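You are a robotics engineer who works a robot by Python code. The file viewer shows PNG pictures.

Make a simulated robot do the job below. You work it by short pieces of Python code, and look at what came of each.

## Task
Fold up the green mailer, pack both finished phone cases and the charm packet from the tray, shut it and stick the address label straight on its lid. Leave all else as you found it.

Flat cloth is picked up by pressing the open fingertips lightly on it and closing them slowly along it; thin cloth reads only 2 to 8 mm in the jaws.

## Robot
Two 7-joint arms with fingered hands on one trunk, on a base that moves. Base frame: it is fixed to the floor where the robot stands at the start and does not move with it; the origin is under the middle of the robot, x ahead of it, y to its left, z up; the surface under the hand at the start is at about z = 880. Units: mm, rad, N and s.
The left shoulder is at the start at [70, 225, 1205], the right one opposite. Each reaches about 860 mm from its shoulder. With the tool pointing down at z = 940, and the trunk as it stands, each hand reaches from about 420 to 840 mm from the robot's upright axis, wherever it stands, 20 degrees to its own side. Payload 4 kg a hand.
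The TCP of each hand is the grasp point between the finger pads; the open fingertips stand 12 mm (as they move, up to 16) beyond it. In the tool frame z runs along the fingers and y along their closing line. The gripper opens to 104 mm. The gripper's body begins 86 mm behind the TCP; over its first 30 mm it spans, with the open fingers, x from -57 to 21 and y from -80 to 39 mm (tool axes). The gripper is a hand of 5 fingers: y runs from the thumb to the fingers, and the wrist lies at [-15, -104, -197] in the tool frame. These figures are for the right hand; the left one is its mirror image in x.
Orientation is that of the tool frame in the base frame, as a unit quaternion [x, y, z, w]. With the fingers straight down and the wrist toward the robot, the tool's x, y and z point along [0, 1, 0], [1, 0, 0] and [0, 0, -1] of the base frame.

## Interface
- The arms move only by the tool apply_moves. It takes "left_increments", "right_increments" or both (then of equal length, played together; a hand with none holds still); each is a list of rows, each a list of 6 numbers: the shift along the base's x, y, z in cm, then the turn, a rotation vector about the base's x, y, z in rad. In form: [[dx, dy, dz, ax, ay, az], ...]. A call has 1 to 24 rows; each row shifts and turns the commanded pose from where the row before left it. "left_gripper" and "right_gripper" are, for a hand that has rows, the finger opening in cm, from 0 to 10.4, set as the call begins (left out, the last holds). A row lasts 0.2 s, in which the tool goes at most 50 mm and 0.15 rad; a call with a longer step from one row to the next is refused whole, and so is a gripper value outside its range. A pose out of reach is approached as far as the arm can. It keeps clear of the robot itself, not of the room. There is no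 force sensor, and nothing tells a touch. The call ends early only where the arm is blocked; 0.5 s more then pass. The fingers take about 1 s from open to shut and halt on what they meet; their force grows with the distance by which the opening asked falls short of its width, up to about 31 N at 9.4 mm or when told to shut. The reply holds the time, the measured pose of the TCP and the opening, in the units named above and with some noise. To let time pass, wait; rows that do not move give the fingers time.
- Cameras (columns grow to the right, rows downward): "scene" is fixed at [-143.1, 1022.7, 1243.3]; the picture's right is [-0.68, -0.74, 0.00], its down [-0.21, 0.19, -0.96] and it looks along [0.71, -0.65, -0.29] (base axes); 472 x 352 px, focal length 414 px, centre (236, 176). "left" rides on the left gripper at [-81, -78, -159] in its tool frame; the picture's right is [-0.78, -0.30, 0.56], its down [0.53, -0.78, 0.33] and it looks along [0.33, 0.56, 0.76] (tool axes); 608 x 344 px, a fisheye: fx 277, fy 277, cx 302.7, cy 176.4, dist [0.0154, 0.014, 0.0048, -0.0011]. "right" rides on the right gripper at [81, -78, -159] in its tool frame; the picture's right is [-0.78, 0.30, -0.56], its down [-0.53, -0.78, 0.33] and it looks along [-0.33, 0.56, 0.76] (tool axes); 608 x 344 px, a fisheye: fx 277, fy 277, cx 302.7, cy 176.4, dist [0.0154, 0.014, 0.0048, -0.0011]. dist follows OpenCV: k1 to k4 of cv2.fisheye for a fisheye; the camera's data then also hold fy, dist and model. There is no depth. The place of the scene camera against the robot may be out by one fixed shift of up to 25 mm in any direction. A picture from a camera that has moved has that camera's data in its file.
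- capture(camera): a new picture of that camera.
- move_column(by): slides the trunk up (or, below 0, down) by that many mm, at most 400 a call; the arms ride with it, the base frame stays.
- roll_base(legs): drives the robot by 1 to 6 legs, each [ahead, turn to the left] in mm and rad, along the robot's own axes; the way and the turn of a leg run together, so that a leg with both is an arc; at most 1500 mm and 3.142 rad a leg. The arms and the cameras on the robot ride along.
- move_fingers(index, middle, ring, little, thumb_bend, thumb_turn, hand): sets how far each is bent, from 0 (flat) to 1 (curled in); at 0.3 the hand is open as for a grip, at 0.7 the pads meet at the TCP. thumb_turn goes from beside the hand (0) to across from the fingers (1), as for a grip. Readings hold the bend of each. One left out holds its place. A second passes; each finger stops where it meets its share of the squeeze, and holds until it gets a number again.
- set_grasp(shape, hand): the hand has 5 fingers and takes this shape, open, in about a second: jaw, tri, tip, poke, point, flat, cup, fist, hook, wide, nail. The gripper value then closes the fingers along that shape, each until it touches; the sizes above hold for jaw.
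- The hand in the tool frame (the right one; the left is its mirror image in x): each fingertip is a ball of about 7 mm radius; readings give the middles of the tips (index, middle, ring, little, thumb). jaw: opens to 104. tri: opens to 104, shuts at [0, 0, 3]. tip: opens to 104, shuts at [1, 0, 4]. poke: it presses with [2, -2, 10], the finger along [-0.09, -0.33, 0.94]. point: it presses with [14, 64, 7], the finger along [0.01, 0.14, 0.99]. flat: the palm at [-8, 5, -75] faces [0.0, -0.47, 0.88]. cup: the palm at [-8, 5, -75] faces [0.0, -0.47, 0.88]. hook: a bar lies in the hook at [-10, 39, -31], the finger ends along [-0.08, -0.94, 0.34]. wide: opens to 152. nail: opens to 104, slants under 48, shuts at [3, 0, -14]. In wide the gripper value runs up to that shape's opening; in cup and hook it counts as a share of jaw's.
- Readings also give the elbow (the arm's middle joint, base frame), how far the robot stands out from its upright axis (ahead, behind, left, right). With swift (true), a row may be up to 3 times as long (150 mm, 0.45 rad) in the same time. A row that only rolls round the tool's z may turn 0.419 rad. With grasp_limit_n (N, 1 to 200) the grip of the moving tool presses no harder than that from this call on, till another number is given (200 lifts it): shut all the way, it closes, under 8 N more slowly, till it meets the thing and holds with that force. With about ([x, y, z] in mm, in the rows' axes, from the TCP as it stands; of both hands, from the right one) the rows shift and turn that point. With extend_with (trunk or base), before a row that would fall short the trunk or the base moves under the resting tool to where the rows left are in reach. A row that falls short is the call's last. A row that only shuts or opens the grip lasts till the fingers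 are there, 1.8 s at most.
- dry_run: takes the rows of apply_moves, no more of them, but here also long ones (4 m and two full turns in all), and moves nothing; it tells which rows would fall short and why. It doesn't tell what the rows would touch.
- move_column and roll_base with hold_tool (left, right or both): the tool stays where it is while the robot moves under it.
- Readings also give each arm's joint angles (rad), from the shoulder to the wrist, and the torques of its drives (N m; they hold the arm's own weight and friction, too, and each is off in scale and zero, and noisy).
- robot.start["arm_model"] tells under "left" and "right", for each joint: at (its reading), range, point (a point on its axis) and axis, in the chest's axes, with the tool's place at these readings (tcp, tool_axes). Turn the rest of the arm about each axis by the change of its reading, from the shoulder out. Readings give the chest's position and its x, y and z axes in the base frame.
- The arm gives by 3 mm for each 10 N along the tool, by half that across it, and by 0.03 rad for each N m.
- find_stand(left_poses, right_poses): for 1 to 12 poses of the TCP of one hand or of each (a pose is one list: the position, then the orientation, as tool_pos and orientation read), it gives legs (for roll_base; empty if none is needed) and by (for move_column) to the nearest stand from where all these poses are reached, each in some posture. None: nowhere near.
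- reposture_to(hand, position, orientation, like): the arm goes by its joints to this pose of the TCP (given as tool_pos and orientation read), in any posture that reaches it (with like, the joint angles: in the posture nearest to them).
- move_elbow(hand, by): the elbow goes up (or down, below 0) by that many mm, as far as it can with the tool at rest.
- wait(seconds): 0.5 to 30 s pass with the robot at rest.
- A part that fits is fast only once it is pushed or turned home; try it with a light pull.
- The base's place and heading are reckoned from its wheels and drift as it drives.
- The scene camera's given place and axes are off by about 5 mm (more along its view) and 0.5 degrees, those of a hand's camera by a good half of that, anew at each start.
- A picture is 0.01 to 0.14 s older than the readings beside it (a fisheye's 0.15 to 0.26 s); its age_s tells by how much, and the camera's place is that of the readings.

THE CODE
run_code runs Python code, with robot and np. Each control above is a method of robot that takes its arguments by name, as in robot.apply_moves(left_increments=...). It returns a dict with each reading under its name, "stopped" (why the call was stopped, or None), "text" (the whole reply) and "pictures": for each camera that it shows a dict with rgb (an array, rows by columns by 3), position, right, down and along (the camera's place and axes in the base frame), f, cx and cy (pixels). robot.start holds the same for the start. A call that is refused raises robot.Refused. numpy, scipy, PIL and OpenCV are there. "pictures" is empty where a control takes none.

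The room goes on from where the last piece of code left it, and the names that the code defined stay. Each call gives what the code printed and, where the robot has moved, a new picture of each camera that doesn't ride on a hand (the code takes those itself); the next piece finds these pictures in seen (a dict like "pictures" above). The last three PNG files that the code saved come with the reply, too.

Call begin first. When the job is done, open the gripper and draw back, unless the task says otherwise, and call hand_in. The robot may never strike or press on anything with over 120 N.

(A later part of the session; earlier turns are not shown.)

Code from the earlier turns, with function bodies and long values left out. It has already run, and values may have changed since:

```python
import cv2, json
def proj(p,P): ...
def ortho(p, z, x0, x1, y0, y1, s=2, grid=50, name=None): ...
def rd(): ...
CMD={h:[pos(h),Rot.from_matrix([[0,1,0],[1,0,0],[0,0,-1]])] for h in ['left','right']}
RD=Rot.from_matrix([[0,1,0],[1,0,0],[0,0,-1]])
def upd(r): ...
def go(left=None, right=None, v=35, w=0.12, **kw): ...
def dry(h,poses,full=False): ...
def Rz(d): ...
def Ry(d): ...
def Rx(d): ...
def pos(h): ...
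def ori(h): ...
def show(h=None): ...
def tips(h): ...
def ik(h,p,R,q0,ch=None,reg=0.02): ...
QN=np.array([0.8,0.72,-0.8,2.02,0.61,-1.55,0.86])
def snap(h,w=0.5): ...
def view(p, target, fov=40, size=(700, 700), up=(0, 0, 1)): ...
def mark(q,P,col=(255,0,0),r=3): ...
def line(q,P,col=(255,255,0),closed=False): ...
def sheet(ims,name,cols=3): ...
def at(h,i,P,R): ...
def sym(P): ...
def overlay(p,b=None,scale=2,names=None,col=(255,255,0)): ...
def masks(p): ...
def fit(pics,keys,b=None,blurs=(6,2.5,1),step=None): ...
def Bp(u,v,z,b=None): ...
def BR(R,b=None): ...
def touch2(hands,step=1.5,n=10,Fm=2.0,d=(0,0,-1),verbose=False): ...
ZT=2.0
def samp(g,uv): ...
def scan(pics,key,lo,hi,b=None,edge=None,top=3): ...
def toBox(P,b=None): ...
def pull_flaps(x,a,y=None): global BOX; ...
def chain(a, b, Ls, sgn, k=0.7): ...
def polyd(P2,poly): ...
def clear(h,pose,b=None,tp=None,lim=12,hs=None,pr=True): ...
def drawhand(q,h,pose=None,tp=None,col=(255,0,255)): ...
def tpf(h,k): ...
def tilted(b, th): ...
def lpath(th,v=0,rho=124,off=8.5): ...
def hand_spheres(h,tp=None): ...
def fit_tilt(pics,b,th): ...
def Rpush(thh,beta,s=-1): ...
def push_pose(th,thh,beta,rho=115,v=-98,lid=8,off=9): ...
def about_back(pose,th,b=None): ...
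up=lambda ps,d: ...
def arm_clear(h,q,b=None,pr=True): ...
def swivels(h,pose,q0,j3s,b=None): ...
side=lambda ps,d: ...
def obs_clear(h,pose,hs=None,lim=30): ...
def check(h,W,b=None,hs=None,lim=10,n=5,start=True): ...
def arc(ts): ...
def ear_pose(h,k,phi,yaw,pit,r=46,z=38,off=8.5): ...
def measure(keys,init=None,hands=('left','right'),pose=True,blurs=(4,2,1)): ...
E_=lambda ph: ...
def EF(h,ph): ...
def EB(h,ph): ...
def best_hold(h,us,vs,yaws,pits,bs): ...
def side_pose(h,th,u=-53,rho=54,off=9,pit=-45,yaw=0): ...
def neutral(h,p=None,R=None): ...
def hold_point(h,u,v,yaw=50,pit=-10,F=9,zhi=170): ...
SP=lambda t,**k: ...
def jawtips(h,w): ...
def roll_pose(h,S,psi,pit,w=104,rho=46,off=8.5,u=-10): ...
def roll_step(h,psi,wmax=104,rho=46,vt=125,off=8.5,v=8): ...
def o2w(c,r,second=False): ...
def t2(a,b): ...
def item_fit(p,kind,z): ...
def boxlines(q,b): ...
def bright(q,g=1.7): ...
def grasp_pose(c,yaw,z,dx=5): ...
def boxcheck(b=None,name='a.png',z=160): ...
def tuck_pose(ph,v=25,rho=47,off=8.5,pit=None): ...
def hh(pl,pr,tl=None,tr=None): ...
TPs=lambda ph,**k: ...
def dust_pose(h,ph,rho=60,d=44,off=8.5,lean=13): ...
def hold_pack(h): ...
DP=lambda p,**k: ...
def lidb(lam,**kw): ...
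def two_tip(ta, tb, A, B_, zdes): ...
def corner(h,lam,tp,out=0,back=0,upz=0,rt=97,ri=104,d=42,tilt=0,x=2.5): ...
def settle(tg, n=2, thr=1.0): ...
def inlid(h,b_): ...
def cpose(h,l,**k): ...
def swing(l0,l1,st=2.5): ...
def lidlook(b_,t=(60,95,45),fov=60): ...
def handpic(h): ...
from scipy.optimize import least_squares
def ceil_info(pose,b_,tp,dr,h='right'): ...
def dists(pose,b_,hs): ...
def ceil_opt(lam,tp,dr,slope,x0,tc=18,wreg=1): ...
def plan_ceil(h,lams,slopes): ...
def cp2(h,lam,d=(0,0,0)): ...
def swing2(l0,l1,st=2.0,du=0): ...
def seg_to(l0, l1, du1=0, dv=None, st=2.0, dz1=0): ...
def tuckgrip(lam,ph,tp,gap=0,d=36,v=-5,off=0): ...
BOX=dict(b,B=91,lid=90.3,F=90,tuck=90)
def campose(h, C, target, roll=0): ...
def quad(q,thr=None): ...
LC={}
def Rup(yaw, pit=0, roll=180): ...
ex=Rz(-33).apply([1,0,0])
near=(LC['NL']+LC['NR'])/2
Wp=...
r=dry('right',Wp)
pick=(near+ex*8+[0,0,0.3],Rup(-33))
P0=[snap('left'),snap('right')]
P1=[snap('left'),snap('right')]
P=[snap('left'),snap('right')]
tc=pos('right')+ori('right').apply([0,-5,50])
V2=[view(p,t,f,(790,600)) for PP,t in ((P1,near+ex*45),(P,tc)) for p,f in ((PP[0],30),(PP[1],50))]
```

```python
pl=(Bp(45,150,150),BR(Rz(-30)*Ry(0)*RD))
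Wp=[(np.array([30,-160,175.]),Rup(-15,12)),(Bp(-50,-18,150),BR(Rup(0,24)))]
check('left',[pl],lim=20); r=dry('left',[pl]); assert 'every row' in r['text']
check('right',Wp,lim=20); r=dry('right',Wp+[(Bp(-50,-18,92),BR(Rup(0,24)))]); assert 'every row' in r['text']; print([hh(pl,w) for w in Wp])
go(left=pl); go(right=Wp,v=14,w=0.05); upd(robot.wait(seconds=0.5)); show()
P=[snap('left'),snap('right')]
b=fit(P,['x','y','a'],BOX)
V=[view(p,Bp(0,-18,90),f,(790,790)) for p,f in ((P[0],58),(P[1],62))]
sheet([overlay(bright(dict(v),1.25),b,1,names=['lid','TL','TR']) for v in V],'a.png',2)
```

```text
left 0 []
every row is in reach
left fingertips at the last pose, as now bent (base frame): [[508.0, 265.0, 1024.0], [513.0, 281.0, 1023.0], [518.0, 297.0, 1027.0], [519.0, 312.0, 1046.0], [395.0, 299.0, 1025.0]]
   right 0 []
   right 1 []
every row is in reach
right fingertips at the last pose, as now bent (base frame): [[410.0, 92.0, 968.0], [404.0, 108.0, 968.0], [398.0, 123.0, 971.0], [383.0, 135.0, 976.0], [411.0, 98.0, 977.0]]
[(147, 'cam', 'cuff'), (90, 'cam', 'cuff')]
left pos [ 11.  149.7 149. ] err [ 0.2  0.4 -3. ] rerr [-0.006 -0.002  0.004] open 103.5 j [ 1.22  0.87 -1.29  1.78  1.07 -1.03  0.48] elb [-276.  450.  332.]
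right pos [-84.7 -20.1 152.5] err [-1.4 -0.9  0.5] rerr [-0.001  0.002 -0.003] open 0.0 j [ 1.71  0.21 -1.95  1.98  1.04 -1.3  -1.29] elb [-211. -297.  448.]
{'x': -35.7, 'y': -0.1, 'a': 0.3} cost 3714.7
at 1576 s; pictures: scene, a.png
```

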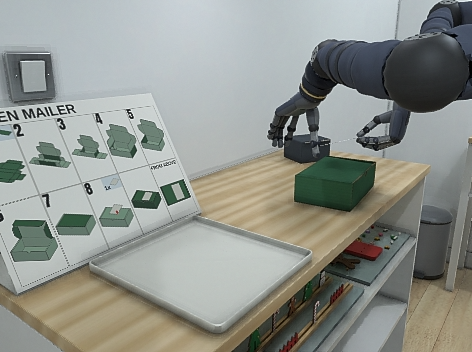

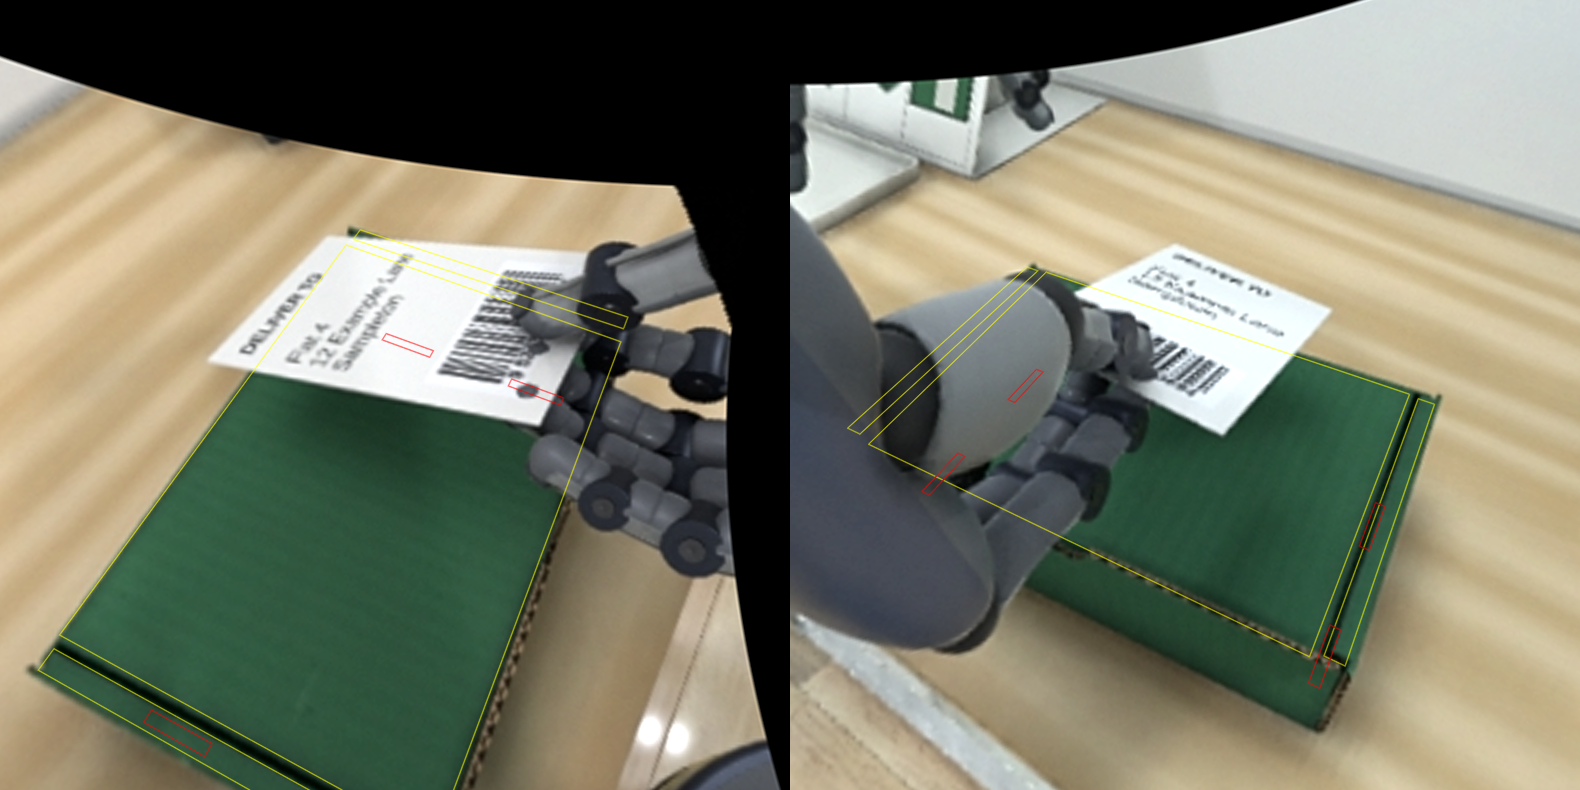

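```python
from scipy.ndimage import map_coordinates
LL,LW=113.5,76.6
CL=np.array([[-LL/2,LW/2,0],[-LL/2,-LW/2,0],[LL/2,-LW/2,0],[LL/2,LW/2,0]])  # NL NR FR FL
def labpts(x,Q=CL): return (Rz(x[3])*Ry(x[4])*Rx(x[5])).apply(Q)+x[:3]
o=[(0,3,(208,361)),(0,2,(332,235)),(0,0,(541,425)),(1,3,(386,243)),(1,2,(541,311)),(1,1,(434,436))]
s=least_squares(lambda x:np.concatenate([proj(V[i],labpts(x)[k])-uv for i,k,uv in o]),np.r_[Bp(0,-18,135),0,17,0]); XL=s.x; print(XL.round(1),s.fun.round(1))
def labfit(V,x0,rng=7,flat=None,it=2,pr=True):
    x=np.array(x0,float)
    for _ in range(it):
        ob=[]
        for v in V:
            g=cv2.GaussianBlur(v['rgb'].astype(float).min(2),(0,0),1.2); lvl=np.percentile(map_coordinates(g,proj(v,labpts(x,np.random.RandomState(0).uniform(-1,1,(200,3))*[50,34,0]))[:,::-1].T,order=1),80)
            for k in range(4):
                a,c=CL[k],CL[(k+1)%4]; A,C_=proj(v,labpts(x,np.array([a,c]))); t=(C_-A)/np.linalg.norm(C_-A); n=np.array([-t[1],t[0]])
                if n@(proj(v,x[:3])-A)>0: n=-n
                for f in np.linspace(0.06,0.94,24):
                    u=proj(v,labpts(x,a+(c-a)*f)); ss=np.arange(-rng-4,rng+4.1,0.5); pr_=map_coordinates(g,(u+ss[:,None]*n)[:,::-1].T,order=1)
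                    d=-np.gradient(pr_); j=8+d[8:-8].argmax(); hi=pr_[j-8]; lo=pr_[j+8]
                    if hi<0.8*lvl or hi-lo<0.3*lvl: continue
                    w=np.clip(d[j-6:j+7],0,None); ob.append((v,k,u+n*(w@ss[j-6:j+7])/w.sum(),n))
        def res(y):
            xx=y[:6].copy(); out=[]; Q=labpts(xx)
            for v,k,u,n in ob:
                A,C_=proj(v,Q[[k,(k+1)%4]]); t=(C_-A)/np.linalg.norm(C_-A); m=np.array([-t[1],t[0]]); m=m*np.sign(m@n); out.append((u-A)@m-y[6])
            out.append(y[6]*0.5)
            if flat is not None: out+=[(xx[2]-flat)*3,xx[4]*6,xx[5]*6]
            return np.array(out)
        s=least_squares(res,np.r_[x,0],loss='soft_l1',f_scale=0.8); x=s.x[:6]
    if pr: print('label n',len(ob),'rms',np.sqrt(np.mean(s.fun**2)).round(2),'bias',s.x[6].round(2),'centre(box)',toBox(x[:3]).round(1),'yaw vs box',round(x[3]-BOX['a'],2),'pitch',x[4].round(1),'roll',x[5].round(1))
    return x
BOX=dict(b,x=-34.8); XL=labfit(V,XL); print(toBox(labpts(XL)).round(1))
Rt=ori('right'); LT=(Rt.inv().apply(XL[:3]-pos('right')),Rt.inv()*Rz(XL[3])*Ry(XL[4])*Rx(XL[5])); print(LT[0].round(1),Rt.inv().apply(labpts(XL)-pos('right')).round(1))
Q=[dict(v,rgb=v['rgb'].copy()) for v in V]
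for q_ in Q: line(q_,labpts(XL),(255,0,0),True)
sheet(Q,'a.png',2)
sheet([ortho(p,ZT+69.5,-125,55,-135,135,s=3,grid=0) for p in P],'b.png',2)
```

```text
[-36.9 -23.2 137.9  -0.5  18.    4.8] [ 1.1 -1.4 -3.  -2.8 -1.7 -2.4 -4.3  3.5  0.1  0.5 -2.3  2. ]
label n 141 rms 1.81 bias 0.82 centre(box) [ -2.  -22.1 135.5] yaw vs box -0.63 pitch 17.7 roll 5.7
[[-54.5  16.6 156.4]
 [-57.7 -59.6 149.1]
 [ 50.5 -60.8 114.6]
 [ 53.6  15.4 121.9]]
[ 2.  -5.8 50. ] [[-36.5  -3.4  -6.6]
 [ 39.7   4.5  -6.2]
 [ 40.5  -8.2 106.6]
 [-35.7 -16.1 106.2]]
at 1576 s; pictures: a.png, b.png
```

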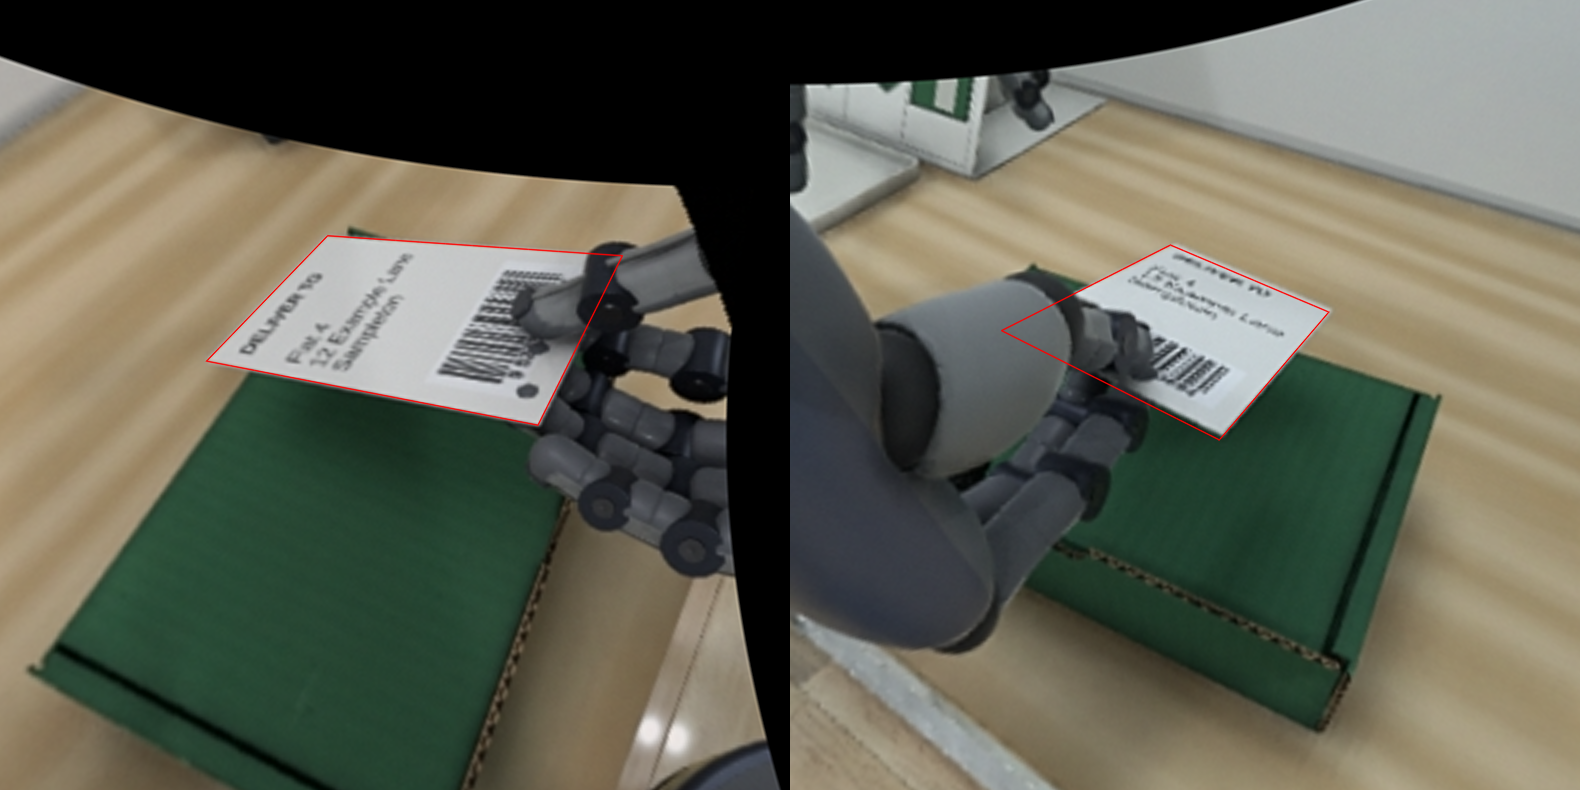

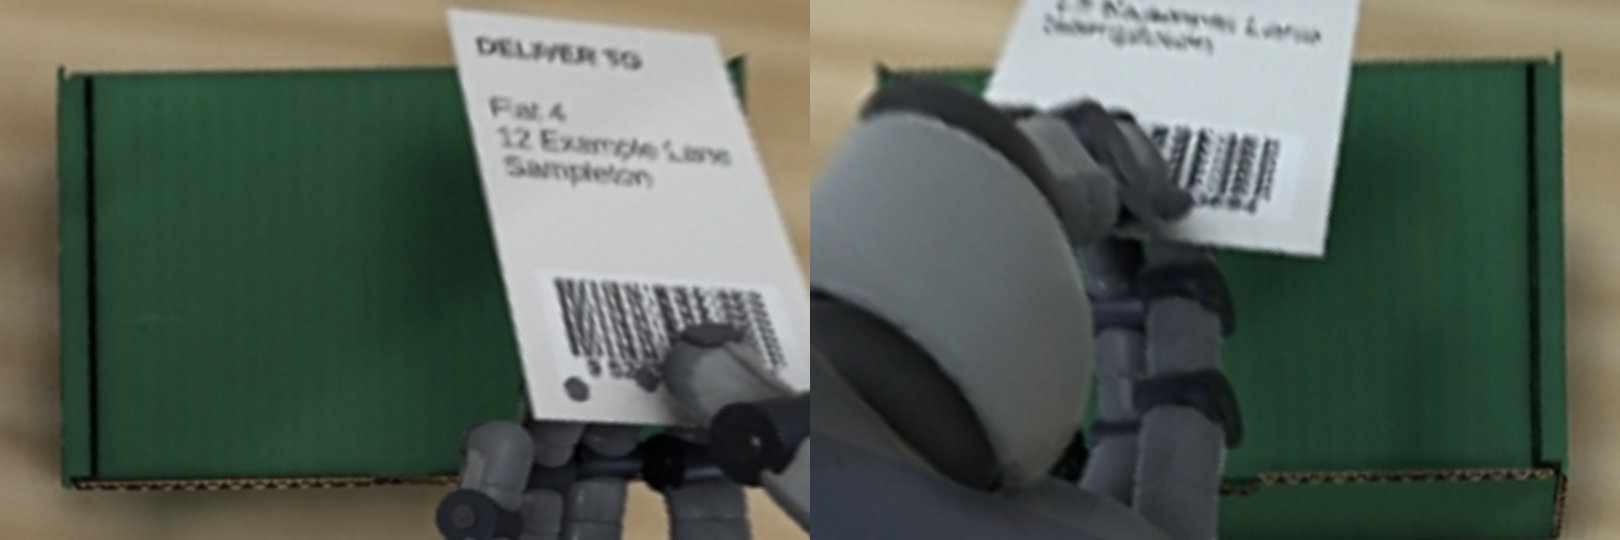

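```python
BOX=dict(BOX,x=-34.5,y=-0.7,a=0.9)
def hold_for(far_u,v,far_z,tilt,yaw=0):
    Rl=BR(Rz(yaw)*Ry(tilt)); cen=Bp(far_u,v,far_z)-Rl.apply([LL/2,0,0]); R=Rl*LT[1].inv()
    return (cen-R.apply(LT[0]),R)
ps=hold_for(56.5,-18,77,18); print(toBox(ps[0]).round(1),ps[1].apply([0,0,1]).round(2))
tpo=np.array(rd()['right_fingertips'])+np.array([[0,6,0]]*4+[[0,-4,0]])
for dz in (0,-7,-12,-16): clear('right',(ps[0]+[0,0,dz],ps[1]),BOX,tpo,lim=20)
upd(robot.set_grasp(shape='poke',hand='left')); tl=np.array(rd()['left_fingertips']); print(tl)
for yaw,pit in ((-60,0),(-70,-5),(-80,0),(-70,10)):
    pl=at('left',tl[0],Bp(48,-18,80),BR(Rz(yaw)*Ry(pit)*RD)); q_,e=ik('left',*pl,QN)
    print(yaw,pit,q_.round(1),round(e,2),clear('left',pl,BOX,tl,lim=20,pr=False)[:4],hh(pl,(ps[0]+[0,0,-10],ps[1])))
go(right=ps,v=8,w=0.03); settle({'right':ps},thr=0.8)
P=[snap('left'),snap('right')]
def labnow():
    Rl=ori('right')*LT[1]; e=Rl.as_euler('ZYX',degrees=True); return np.r_[pos('right')+ori('right').apply(LT[0]),e]
V=[view(p,Bp(0,-18,85),f,(790,790)) for p,f in ((P[0],58),(P[1],70))]
print(labnow().round(1)); XL=labfit(V,labnow()); print(toBox(labpts(XL)).round(1))
Q=[overlay(v,BOX,1,names=['lid']) for v in V]
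for q_ in Q: line(q_,labpts(XL),(255,0,0),True)
sheet(Q,'a.png',2)
```

```text
[-45.5 -16.3 109.7] [ 0.91  0.01 -0.41]
   right [(15.0, 'F', 'middle2'), (15.4, 'F', 'middle3'), (19.0, 'lid', 'middle2'), (19.0, 'lid', 'middle3'), (19.1, 'tuck', 'middle2'), (19.1, 'tuck', 'middle3')]
   right [(8.1, 'F', 'middle2'), (8.6, 'F', 'middle3'), (12.0, 'lid', 'middle2'), (12.0, 'lid', 'middle3'), (12.1, 'tuck', 'middle2'), (12.1, 'tuck', 'middle3'), (13.1, 'F', 'ring2'), (13.1, 'F', 'ring3')]
   right [(3.2, 'F', 'middle2'), (3.8, 'F', 'middle3'), (7.0, 'lid', 'middle2'), (7.0, 'lid', 'middle3'), (7.1, 'tuck', 'middle2'), (7.1, 'tuck', 'middle3'), (8.1, 'F', 'ring2'), (8.1, 'F', 'ring3')]
   right [(-0.5, 'F', 'middle2'), (0.2, 'F', 'middle3'), (3.0, 'lid', 'middle2'), (3.0, 'lid', 'middle3'), (3.2, 'tuck', 'middle2'), (3.2, 'tuck', 'middle3'), (4.2, 'F', 'ring2'), (4.2, 'F', 'ring3')]
[[ -2.2   5.7   5.1]
 [  9.   -3.7 -41.4]
 [ 25.3  -6.2 -49.7]
 [ 37.2  -8.  -54.4]
 [ -9.6   0.3 -38.4]]
-60 0 [ 0.9  0.3 -0.9  1.4  1.  -1.2 -0.2] 0.0 [(3.7, 'lid', 'index3'), (14.6, 'B', 'index3')] (25, 'cam', 'cuff')
-70 -5 [ 0.9  0.3 -0.8  1.4  1.1 -1.2 -0.5] 0.0 [(3.7, 'lid', 'index3'), (14.6, 'B', 'index3')] (36, 'cam', 'cuff')
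-80 0 [ 0.9  0.2 -0.8  1.2  1.2 -1.3 -0.7] 0.0 [(3.7, 'lid', 'index3'), (14.6, 'B', 'index3')] (54, 'cam', 'cuff')
-70 10 [ 1.   0.2 -0.9  1.2  1.  -1.4 -0.4] 0.0 [(3.7, 'lid', 'index3'), (14.6, 'B', 'index3')] (47, 'cam', 'cuff')
{'right': array([ 0.3,  1. , -2.7])}
[-31.4 -17.6  93.7   1.   18.1   0.3]
label n 152 rms 0.8 bias 0.52 centre(box) [  2.4 -16.1  91.1] yaw vs box 0.05 pitch 18.9 roll 1.7
[[-50.9  22.1 110.5]
 [-51.6 -54.4 108.4]
 [ 55.8 -54.4  71.7]
 [ 56.5  22.2  73.9]]
at 1583 s; pictures: scene, a.png
```

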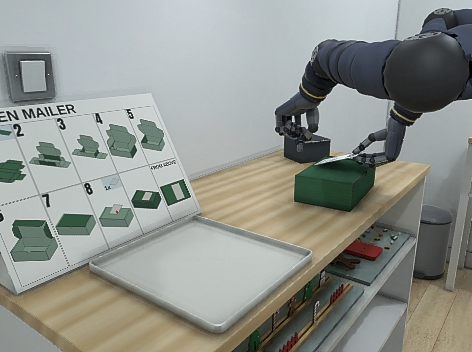

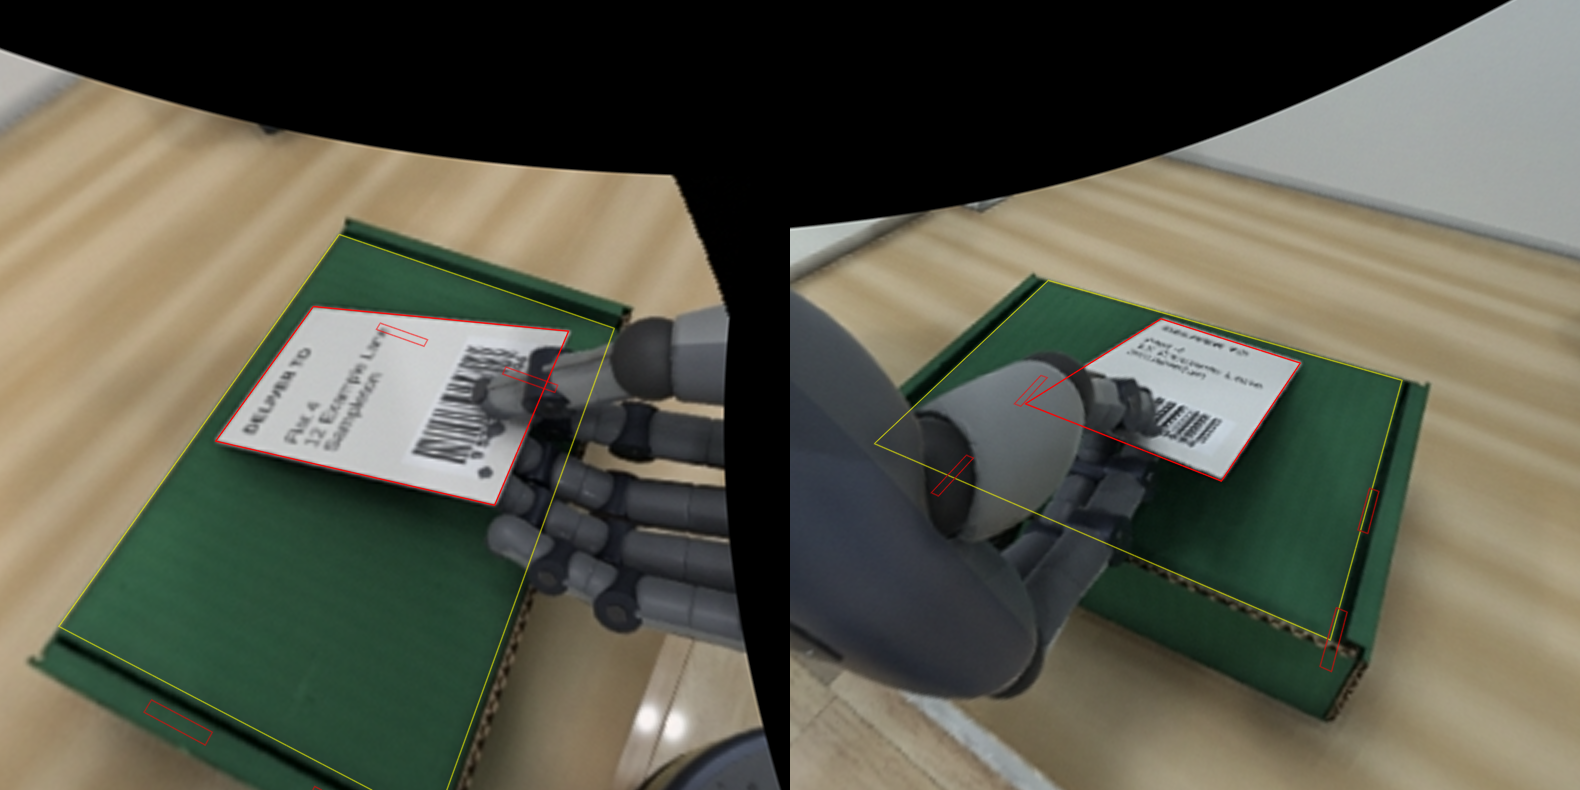

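```python
go(right=(CMD['right'][0]+[0,-1.9,0],Rx(-1.2)*CMD['right'][1]),v=2); upd(robot.wait(seconds=0.5))
go(right=(CMD['right'][0]+[-0.5,0,-6],None),v=1.5)
P=[snap('left'),snap('right')]; V=[view(p,Bp(0,-18,85),f,(790,790)) for p,f in ((P[0],58),(P[1],70))]
print(toBox(pos('right')).round(1)); XL=labfit(V,XL+[0,-2,-4,0,-2,-1.5]); print(toBox(labpts(XL)).round(1))
RL=BR(Rz(-78)*Ry(5)*RD); WL=[at('left',tl[0],Bp(55,70,135),RL),at('left',tl[0],Bp(49,-18,115),RL),at('left',tl[0],Bp(48,-18,92),RL)]
check('left',WL,lim=15); r=dry('left',WL); assert 'every row' in r['text']; print([hh(w,CMD['right']) for w in WL])
go(left=WL[:2],v=20); go(left=WL[2],v=8); settle({'left':WL[2]})
P=[snap('left'),snap('right')]; V2=[view(p,Bp(0,-18,85),f,(790,790)) for p,f in ((P[0],58),(P[1],70))]
XL=labfit(V2,XL); print(toBox(labpts(XL)).round(1),toBox(tips('left')[0]).round(1))
Q=[overlay(v,BOX,1,names=['lid']) for v in V2]
for q_ in Q: line(q_,labpts(XL),(255,0,0),True)
sheet(Q,'a.png',2)
```

```text
[-45.5 -17.7 102.6]
label n 152 rms 0.74 bias 0.43 centre(box) [  1.9 -18.4  87. ] yaw vs box -0.3 pitch 17.0 roll 0.4
[[-52.1  20.2 103.9]
 [-52.7 -56.4 103.4]
 [ 55.8 -56.9  70.1]
 [ 56.4  19.7  70.7]]
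   left 0 []
   left 1 []
   left 2 []
every row is in reach
left fingertips at the last pose, as now bent (base frame): [[499.0, 128.0, 972.0], [508.0, 134.0, 1022.0], [521.0, 144.0, 1030.0], [531.0, 151.0, 1036.0], [495.0, 127.0, 1016.0]]
[(111, 'cam', 'cuff'), (62, 'cam', 'cuff'), (53, 'cam', 'cuff')]
{'left': array([-0.9, -0.2, -2.4])}
label n 120 rms 0.88 bias 0.19 centre(box) [  2.7 -18.7  87.7] yaw vs box -0.21 pitch 17.1 roll -0.1
[[-51.4  19.9 104.3]
 [-51.6 -56.7 104.4]
 [ 56.8 -57.2  71. ]
 [ 57.1  19.4  70.9]] [ 46.5 -14.3  91.6]
at 1594 s; pictures: scene, a.png
```

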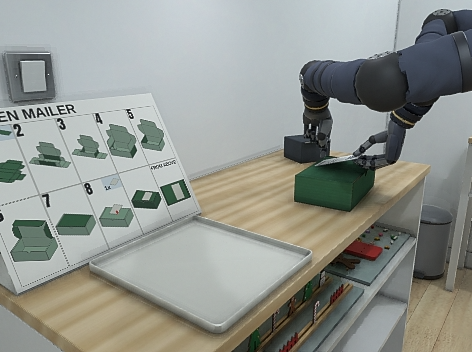

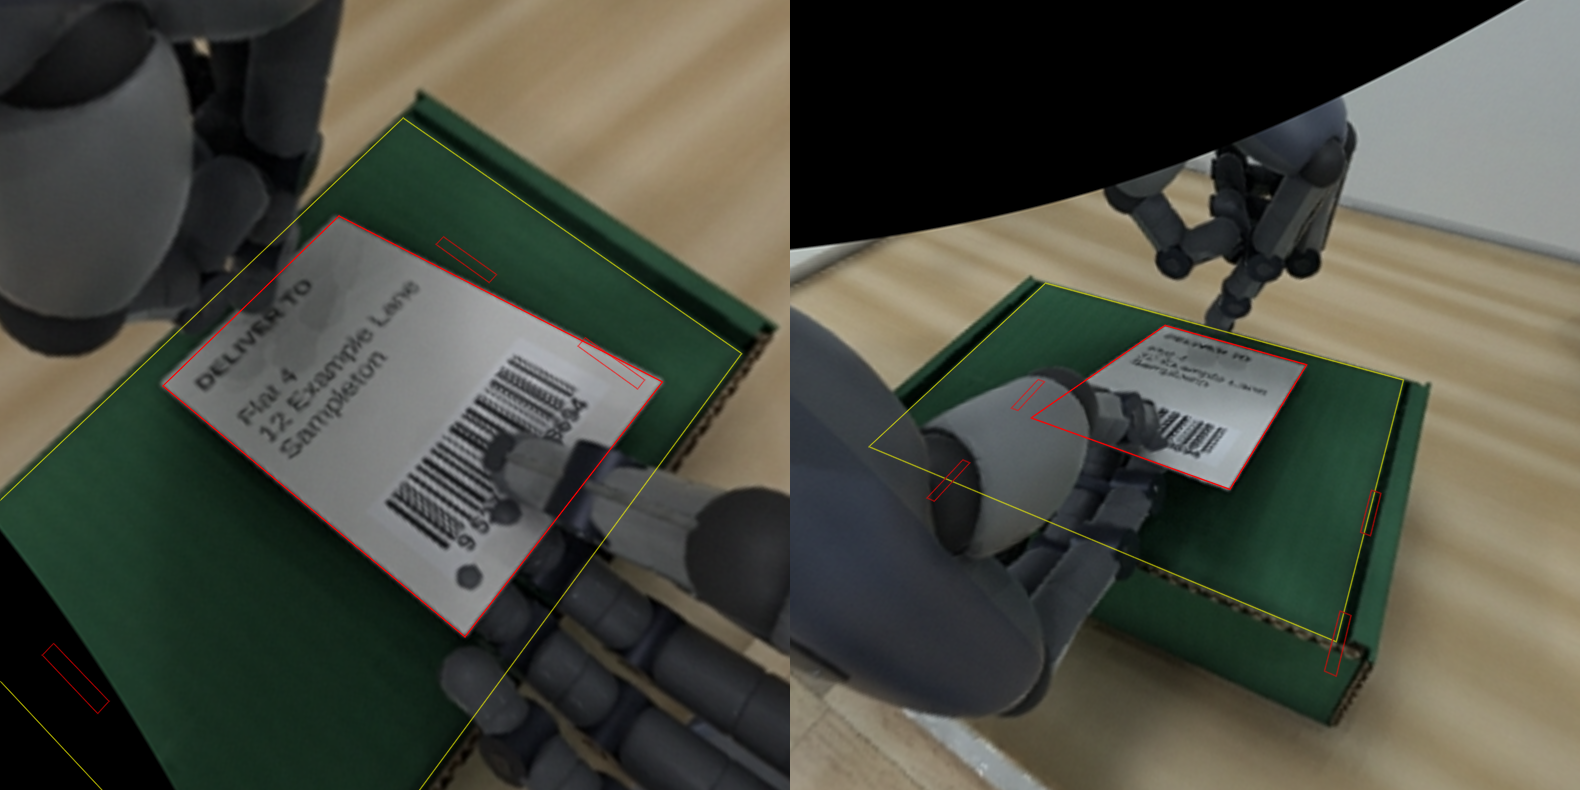

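```python
e=Bp(50.5,-18.5,85)-tips('left')[0]
go(left=(CMD['left'][0]+e,None),v=3); upd(robot.wait(seconds=0.5)); print(toBox(tips('left')[0]).round(1))
T0=touch2(('left',),step=1.0,n=10,Fm=1.8,verbose=True)
P=[snap('left'),snap('right')]; V2=[view(p,Bp(0,-18,85),f,(790,790)) for p,f in ((P[0],58),(P[1],70))]
XL=labfit(V2,XL); print(toBox(labpts(XL)).round(1),toBox(tips('left')[0]).round(1),rd()['left_fingertips'][0])
Q=[overlay(v,BOX,1,names=['lid']) for v in V2]
for q_ in Q: line(q_,labpts(XL),(255,0,0),True)
sheet(Q,'a.png',2)
```

```text
[ 49.9 -19.2  85.4]
left 85.6 [ 1.7 -2.9 -3.8] [-0.7  0.   0.3]
left 84.6 [ 0.5 -3.  -3.8] [-0.5  0.8  0.9]
left 84.6 [ 0.5 -3.  -2.8] [ 0.3 -0.3  0.6]
left 83.3 [ 1.2 -4.2 -3.1] [ 0.5 -0.8  0.6]
left 85.2 [ 0.6 -3.3 -1.3] [ 0.1 -0.5  0.6]
left 84.0 [ 2.5 -2.3 -1.1] [-0.  -0.1  1.9]
left contact: tips [ 84.  133.9 142.5 148.5 128.3] err [ 2.5 -2.3 -1.1] F [-0.  -0.1  1.9]
label n 98 rms 0.87 bias 0.34 centre(box) [  1.6 -17.7  87.7] yaw vs box 0.05 pitch 17.9 roll -0.5
[[-52.6  20.5 104.9]
 [-52.3 -56.1 105.5]
 [ 55.7 -56.   70.6]
 [ 55.4  20.6  69.9]] [ 50.7 -19.3  81.5] [-1.9, 1.9, 3.7]
at 1604 s; pictures: scene, a.png
```

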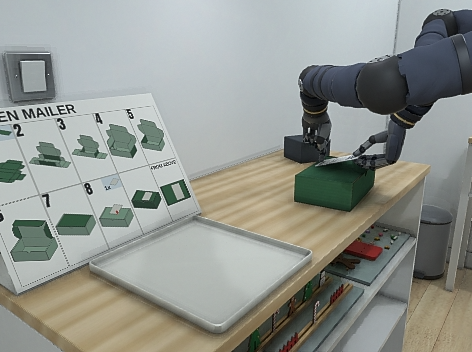

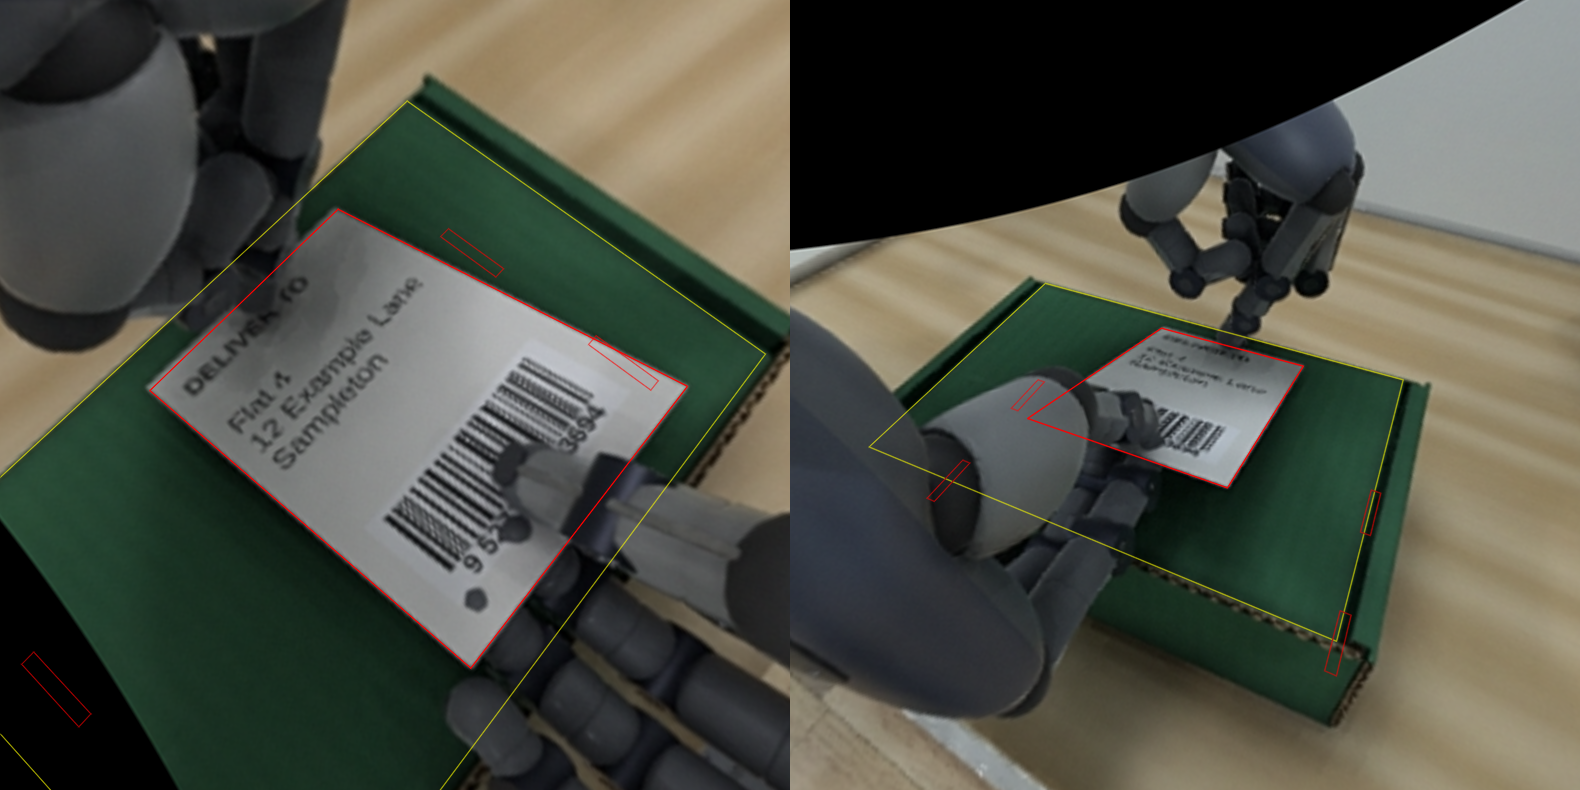

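```python
go(right=(CMD['right'][0]+[0,0,1],None),right_gripper=0.7); upd(robot.wait(seconds=0.7)); print(rd()['right_fingertips'])
P=[snap('left'),snap('right')]; V1=[view(p,Bp(0,-18,85),f,(790,600)) for p,f in ((P[0],62),(P[1],70))]
XL=labfit(V1,XL+[0,0,-2,0,-2,0]); print(toBox(labpts(XL)).round(1))
go(right=(CMD['right'][0]+Rz(BOX['a']).apply([-12,0,-1]),None),left=(CMD['left'][0]+[0,0,-1],None),v=2)
go(right=(CMD['right'][0]+Rz(BOX['a']).apply([-22,0,-1]),None),left=(CMD['left'][0]+[0,0,-1],None),v=2.5)
P=[snap('left'),snap('right')]; V2=[view(p,Bp(0,-18,75),f,(790,600)) for p,f in ((P[0],62),(P[1],70))]
sheet(V1+V2,'a.png',2)
XL=labfit(V2,np.r_[Bp(0,-18,70),BOX['a'],0,0],rng=12,it=3); print(toBox(labpts(XL)).round(1))
```

```text
[[5.2, 9.6, 5.4], [-10.8, 7.7, 2.9], [-27.8, 6.6, 0.5], [-42.8, 7.0, -11.8], [-0.6, -9.9, 3.1]]
label n 102 rms 0.54 bias 0.07 centre(box) [  0.5 -17.6  86.9] yaw vs box 0.1 pitch 17.3 roll 0.1
[[-53.8  20.6 103.8]
 [-53.7 -56.  103.7]
 [ 54.7 -55.8  70. ]
 [ 54.6  20.8  70.1]]
label n 139 rms 2.09 bias 0.25 centre(box) [ -1.2 -16.6  67.5] yaw vs box 1.19 pitch -1.9 roll 0.3
[[-58.7  20.5  65.7]
 [-57.1 -56.1  65.4]
 [ 56.4 -53.8  69.2]
 [ 54.8  22.8  69.6]]
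at 1611 s; pictures: scene, a.png
```

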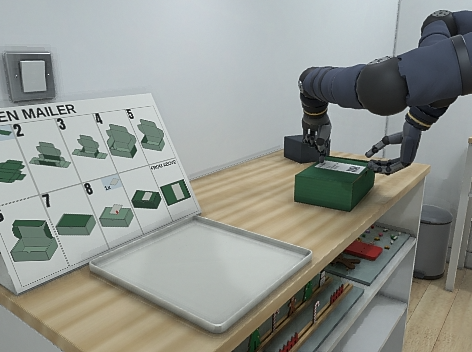

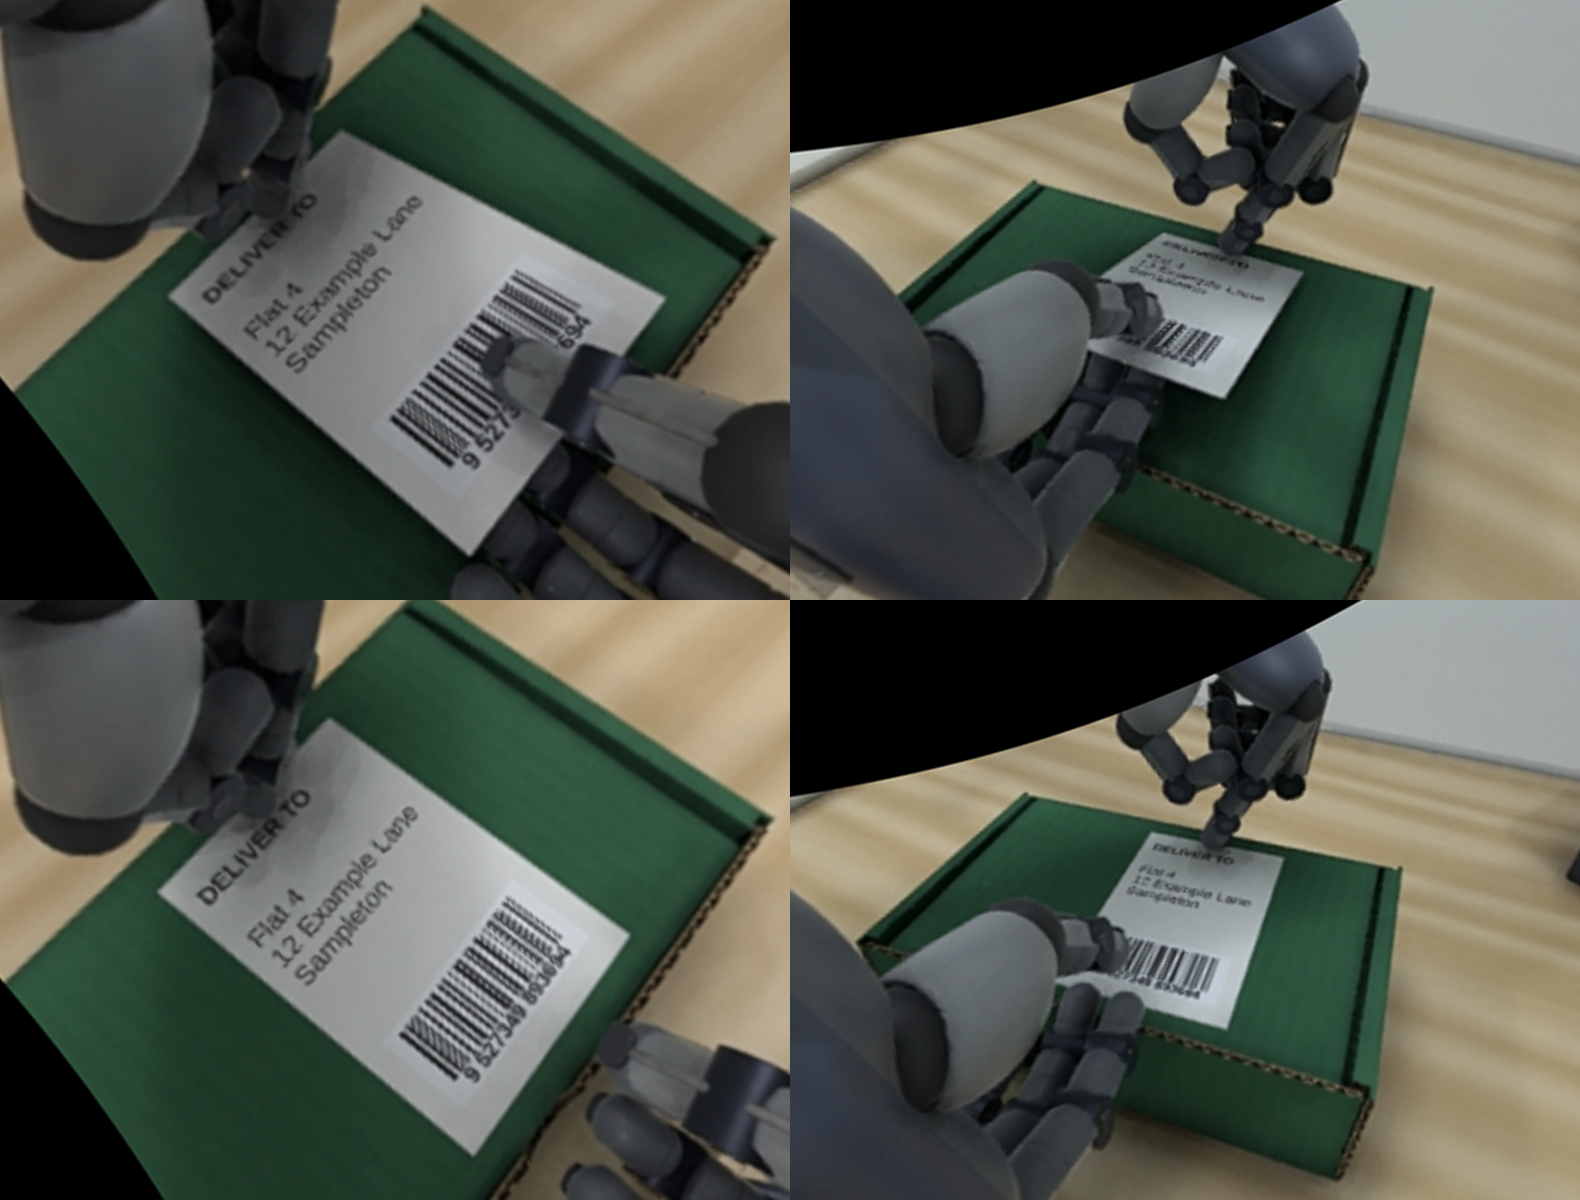

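```python
Wp=[(CMD['right'][0]+[-10,-10,35],None),(Bp(-40,-190,190),BR(Rup(0,24)))]
Wp[0]=(Wp[0][0],CMD['right'][1])
Wp+=[(Bp(0,-230,200),BR(Rup(10,24+(180+r_)/180*50,r_))) for r_ in (-135,-90,-45,0)]+[(Bp(25,-165,150),BR(Rz(28)*RD))]
check('right',Wp,lim=20); r=dry('right',Wp); assert 'every row' in r['text']; print([hh(CMD['left'],w) for w in Wp])
go(right=Wp[0],v=8); go(right=Wp[1:],v=30,right_gripper=3.0,grasp_limit_n=200); show()
P=[snap('left'),snap('right')]
sheet([bright({'rgb':ortho(p,ZT+68.5,-125,55,-135,135,s=2.9,grid=0)},1.3) for p in P],'b.png',2)
V2=[view(p,Bp(0,-18,70),f,(790,790)) for p,f in ((P[0],62),(P[1],55))]
for v in V2: labfit([v],XL,rng=10,flat=ZT+69,it=3)
XL=labfit(V2,XL,rng=10,it=3)
```

```text
right 0 [(19.9, 'F', 'middle3')]
   right 1 []
   right 2 []
   right 3 []
   right 4 []
   right 5 []
   right 6 []
every row is in reach
right fingertips at the last pose, as now bent (base frame): [[522.0, -12.0, 1028.0], [533.0, -25.0, 1028.0], [546.0, -36.0, 1032.0], [558.0, -46.0, 1044.0], [511.0, -31.0, 1029.0]]
[(88, 'cam', 'cuff'), (122, 'palm', 'little3'), (139, 'palm', 'little3'), (151, 'palm', 'middle2'), (153, 'palm', 'index3'), (156, 'palm', 'index3'), (75, 'palm', 'index2')]
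left pos [ 18.6 -17.6  84.1] err [ 2.  -2.2 -2. ] rerr [0.006 0.004 0.002] open 0.3 j [ 1.23  0.34 -1.35  1.19  1.51 -1.06 -0.54] elb [-197.  298.  301.]
right pos [ -11.1 -167.6  154.5] err [-4.2 -2.3  2.5] rerr [ 0.002 -0.007 -0.005] open 30.9 j [ 1.67  0.78 -1.86  1.76  1.23 -0.76  0.61] elb [-297. -457.  421.]
label n 75 rms 1.2 bias -0.29 centre(box) [ -1.1 -16.6  69.2] yaw vs box 1.17 pitch -1.3 roll 1.1
label n 76 rms 1.56 bias -0.22 centre(box) [ -4.1 -17.6  69.1] yaw vs box 1.28 pitch -2.3 roll -0.1
label n 152 rms 2.67 bias 0.21 centre(box) [ -1.6 -16.9  67.5] yaw vs box 1.33 pitch -2.7 roll 0.0
at 1622 s; pictures: scene, b.png
```

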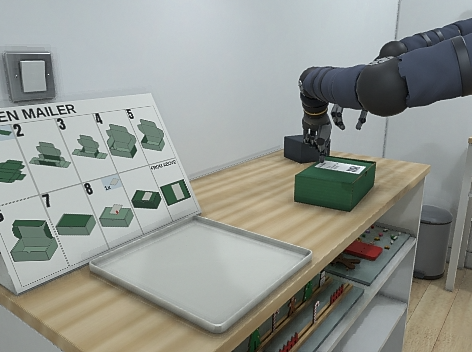

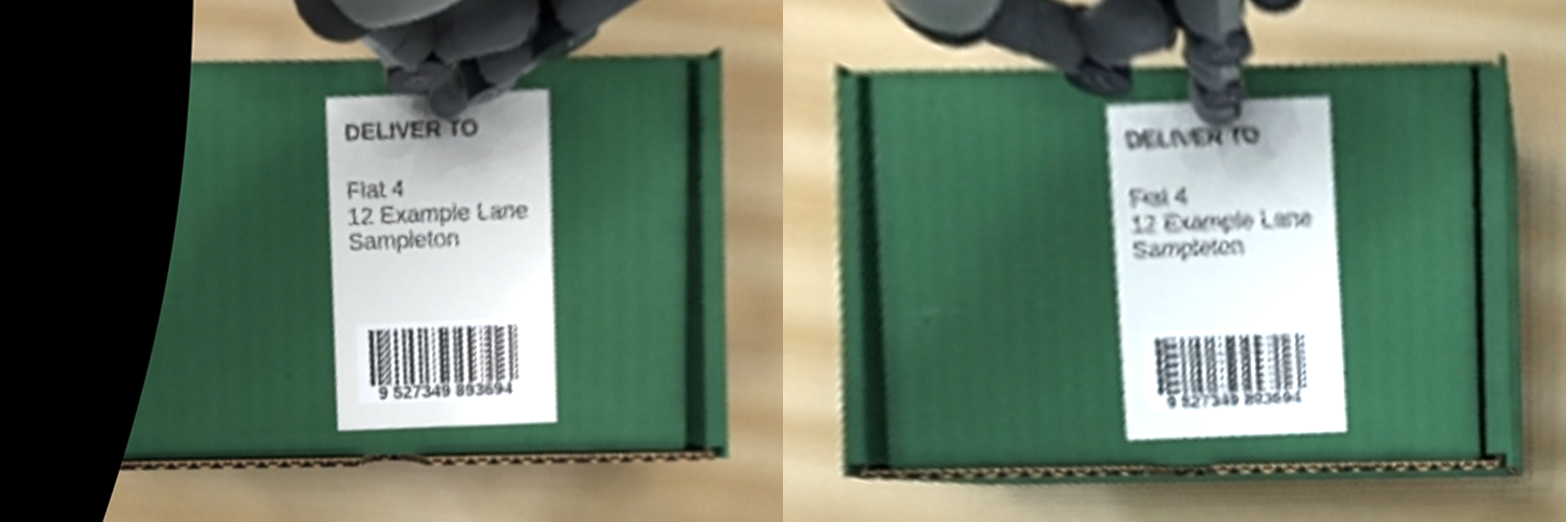

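```python
go(right=(Bp(25,-200,160),BR(Rz(25)*RD)),v=20,right_gripper=10.4)
touch2(('left',),step=1.5,n=8,Fm=7); upd(robot.wait(seconds=1))
def press(u,v,F=9):
    R=CMD['left'][1]
    go(left=(CMD['left'][0]+[0,0,18],None),v=6)
    go(left=at('left',0,Bp(u,v,90),R),v=12); upd(robot.wait(seconds=0.5))
    go(left=(CMD['left'][0]+Bp(u,v,83)-tips('left')[0],None),v=4)
    touch2(('left',),step=2,n=10,Fm=F); upd(robot.wait(seconds=1)); print('at',toBox(tips('left')[0]).round(1))
press(-2,-17)
P=[snap('right')]
V2=[view(P[0],Bp(0,-18,70),55,(790,790))]; labfit(V2,XL,rng=10,flat=ZT+69,it=3)
sheet(V2,'a.png',1)
```

```text
left contact: tips [ 81.3 127.7 136.3 142.3 122.1] err [ 0.8 -4.8  5.2] F [-1.3 -1.2  7.1]
left contact: tips [ 78.2 127.8 136.4 142.5 122.3] err [ 1.4 -2.4  3.8] F [-0.2  1.8 10.8]
at [ -2.3 -17.5  75.1]
label n 69 rms 2.24 bias -0.14 centre(box) [ -3.1 -17.8  69.1] yaw vs box 1.53 pitch -2.0 roll -0.5
at 1649 s; pictures: scene, a.png
```

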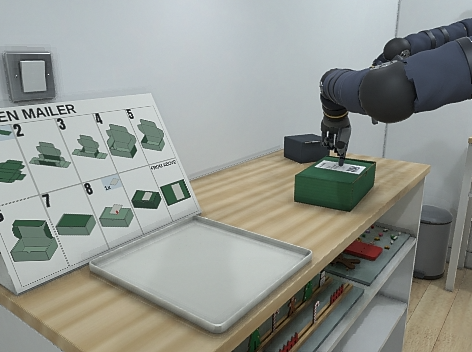

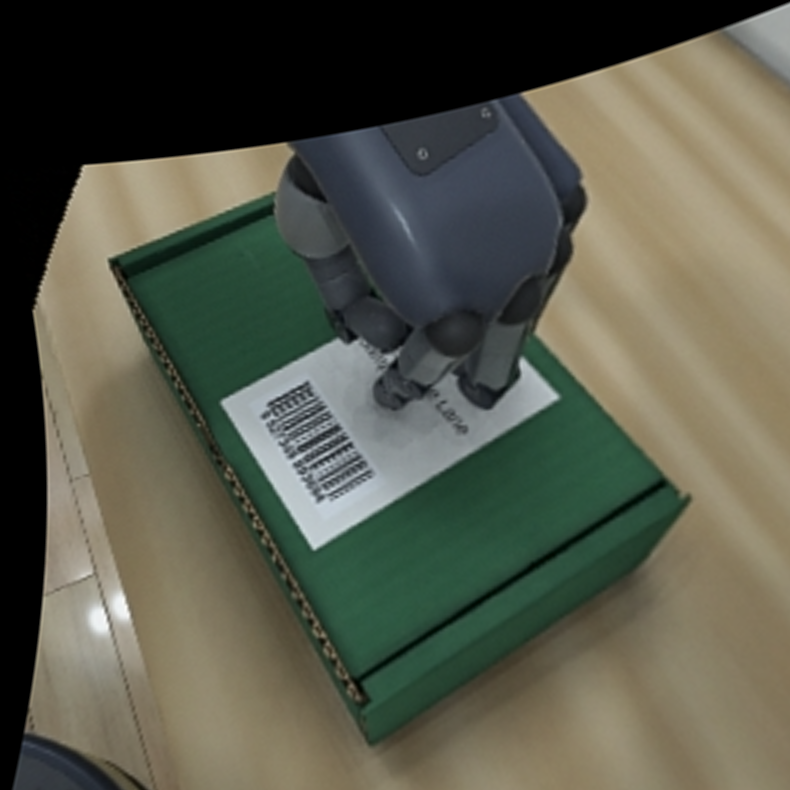

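```python
for u,v in ((42,9),(42,-43),(-45,-44),(-45,-17),(-45,8)): press(u,v,F=7.5)
go(left=(CMD['left'][0]+[0,0,25],None),v=6)
WL=[(Bp(0,60,140),BR(Rz(-60)*RD)),(Bp(25,165,150),BR(Rz(-28)*RD))]; check('left',WL,lim=15); r=dry('left',WL)
go(left=WL,v=25); go(right=(Bp(25,-165,150),BR(Rz(28)*RD)),v=20)
P=[snap('left'),snap('right')]
sheet([bright({'rgb':ortho(p,ZT+68.5,-125,55,-135,135,s=2.9,grid=0)},1.3) for p in P],'b.png',2)
V2=[view(p,Bp(0,0,60),58,(790,790)) for p in P]; XL=labfit(V2,XL,rng=10,it=3); sheet([bright(v,1.3) for v in V2],'a.png',2)
```

```text
left contact: tips [ 80.8 129.9 138.5 144.6 124.4] err [ 0.7 -3.6  1.9] F [0.6 0.1 7.7]
at [39.4  8.9 78.4]
left contact: tips [ 80.3 130.2 138.7 144.8 124.1] err [ 0.6 -2.6  3.3] F [-0.2  1.2  9. ]
at [ 40.1 -44.3  78.4]
left contact: tips [ 77.3 127.1 135.7 141.9 121.5] err [ 0.7 -2.   5.3] F [ 1.6  0.1 10.3]
at [-45.9 -46.7  75.6]
left contact: tips [ 77.3 124.4 133.  139.  118.7] err [ 0.1 -1.9  3. ] F [-1.7  4.3 10.2]
at [-48.  -12.2  74. ]
left contact: tips [ 76.2 126.7 135.3 141.4 120.1] err [ 1.7 -0.5  3.3] F [0.3 0.6 8.9]
at [-45.5   9.1  74.7]
   left 0 []
   left 1 []
every row is in reach
left fingertips at the last pose, as now bent (base frame): [[427.0, 291.0, 1025.0], [425.0, 302.0, 1075.0], [425.0, 319.0, 1083.0], [426.0, 331.0, 1089.0], [423.0, 288.0, 1069.0]]
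label n 192 rms 2.03 bias 0.19 centre(box) [ -1.7 -17.8  67.8] yaw vs box 1.46 pitch -2.2 roll -0.2
at 1725 s; pictures: scene, b.png, a.png
```

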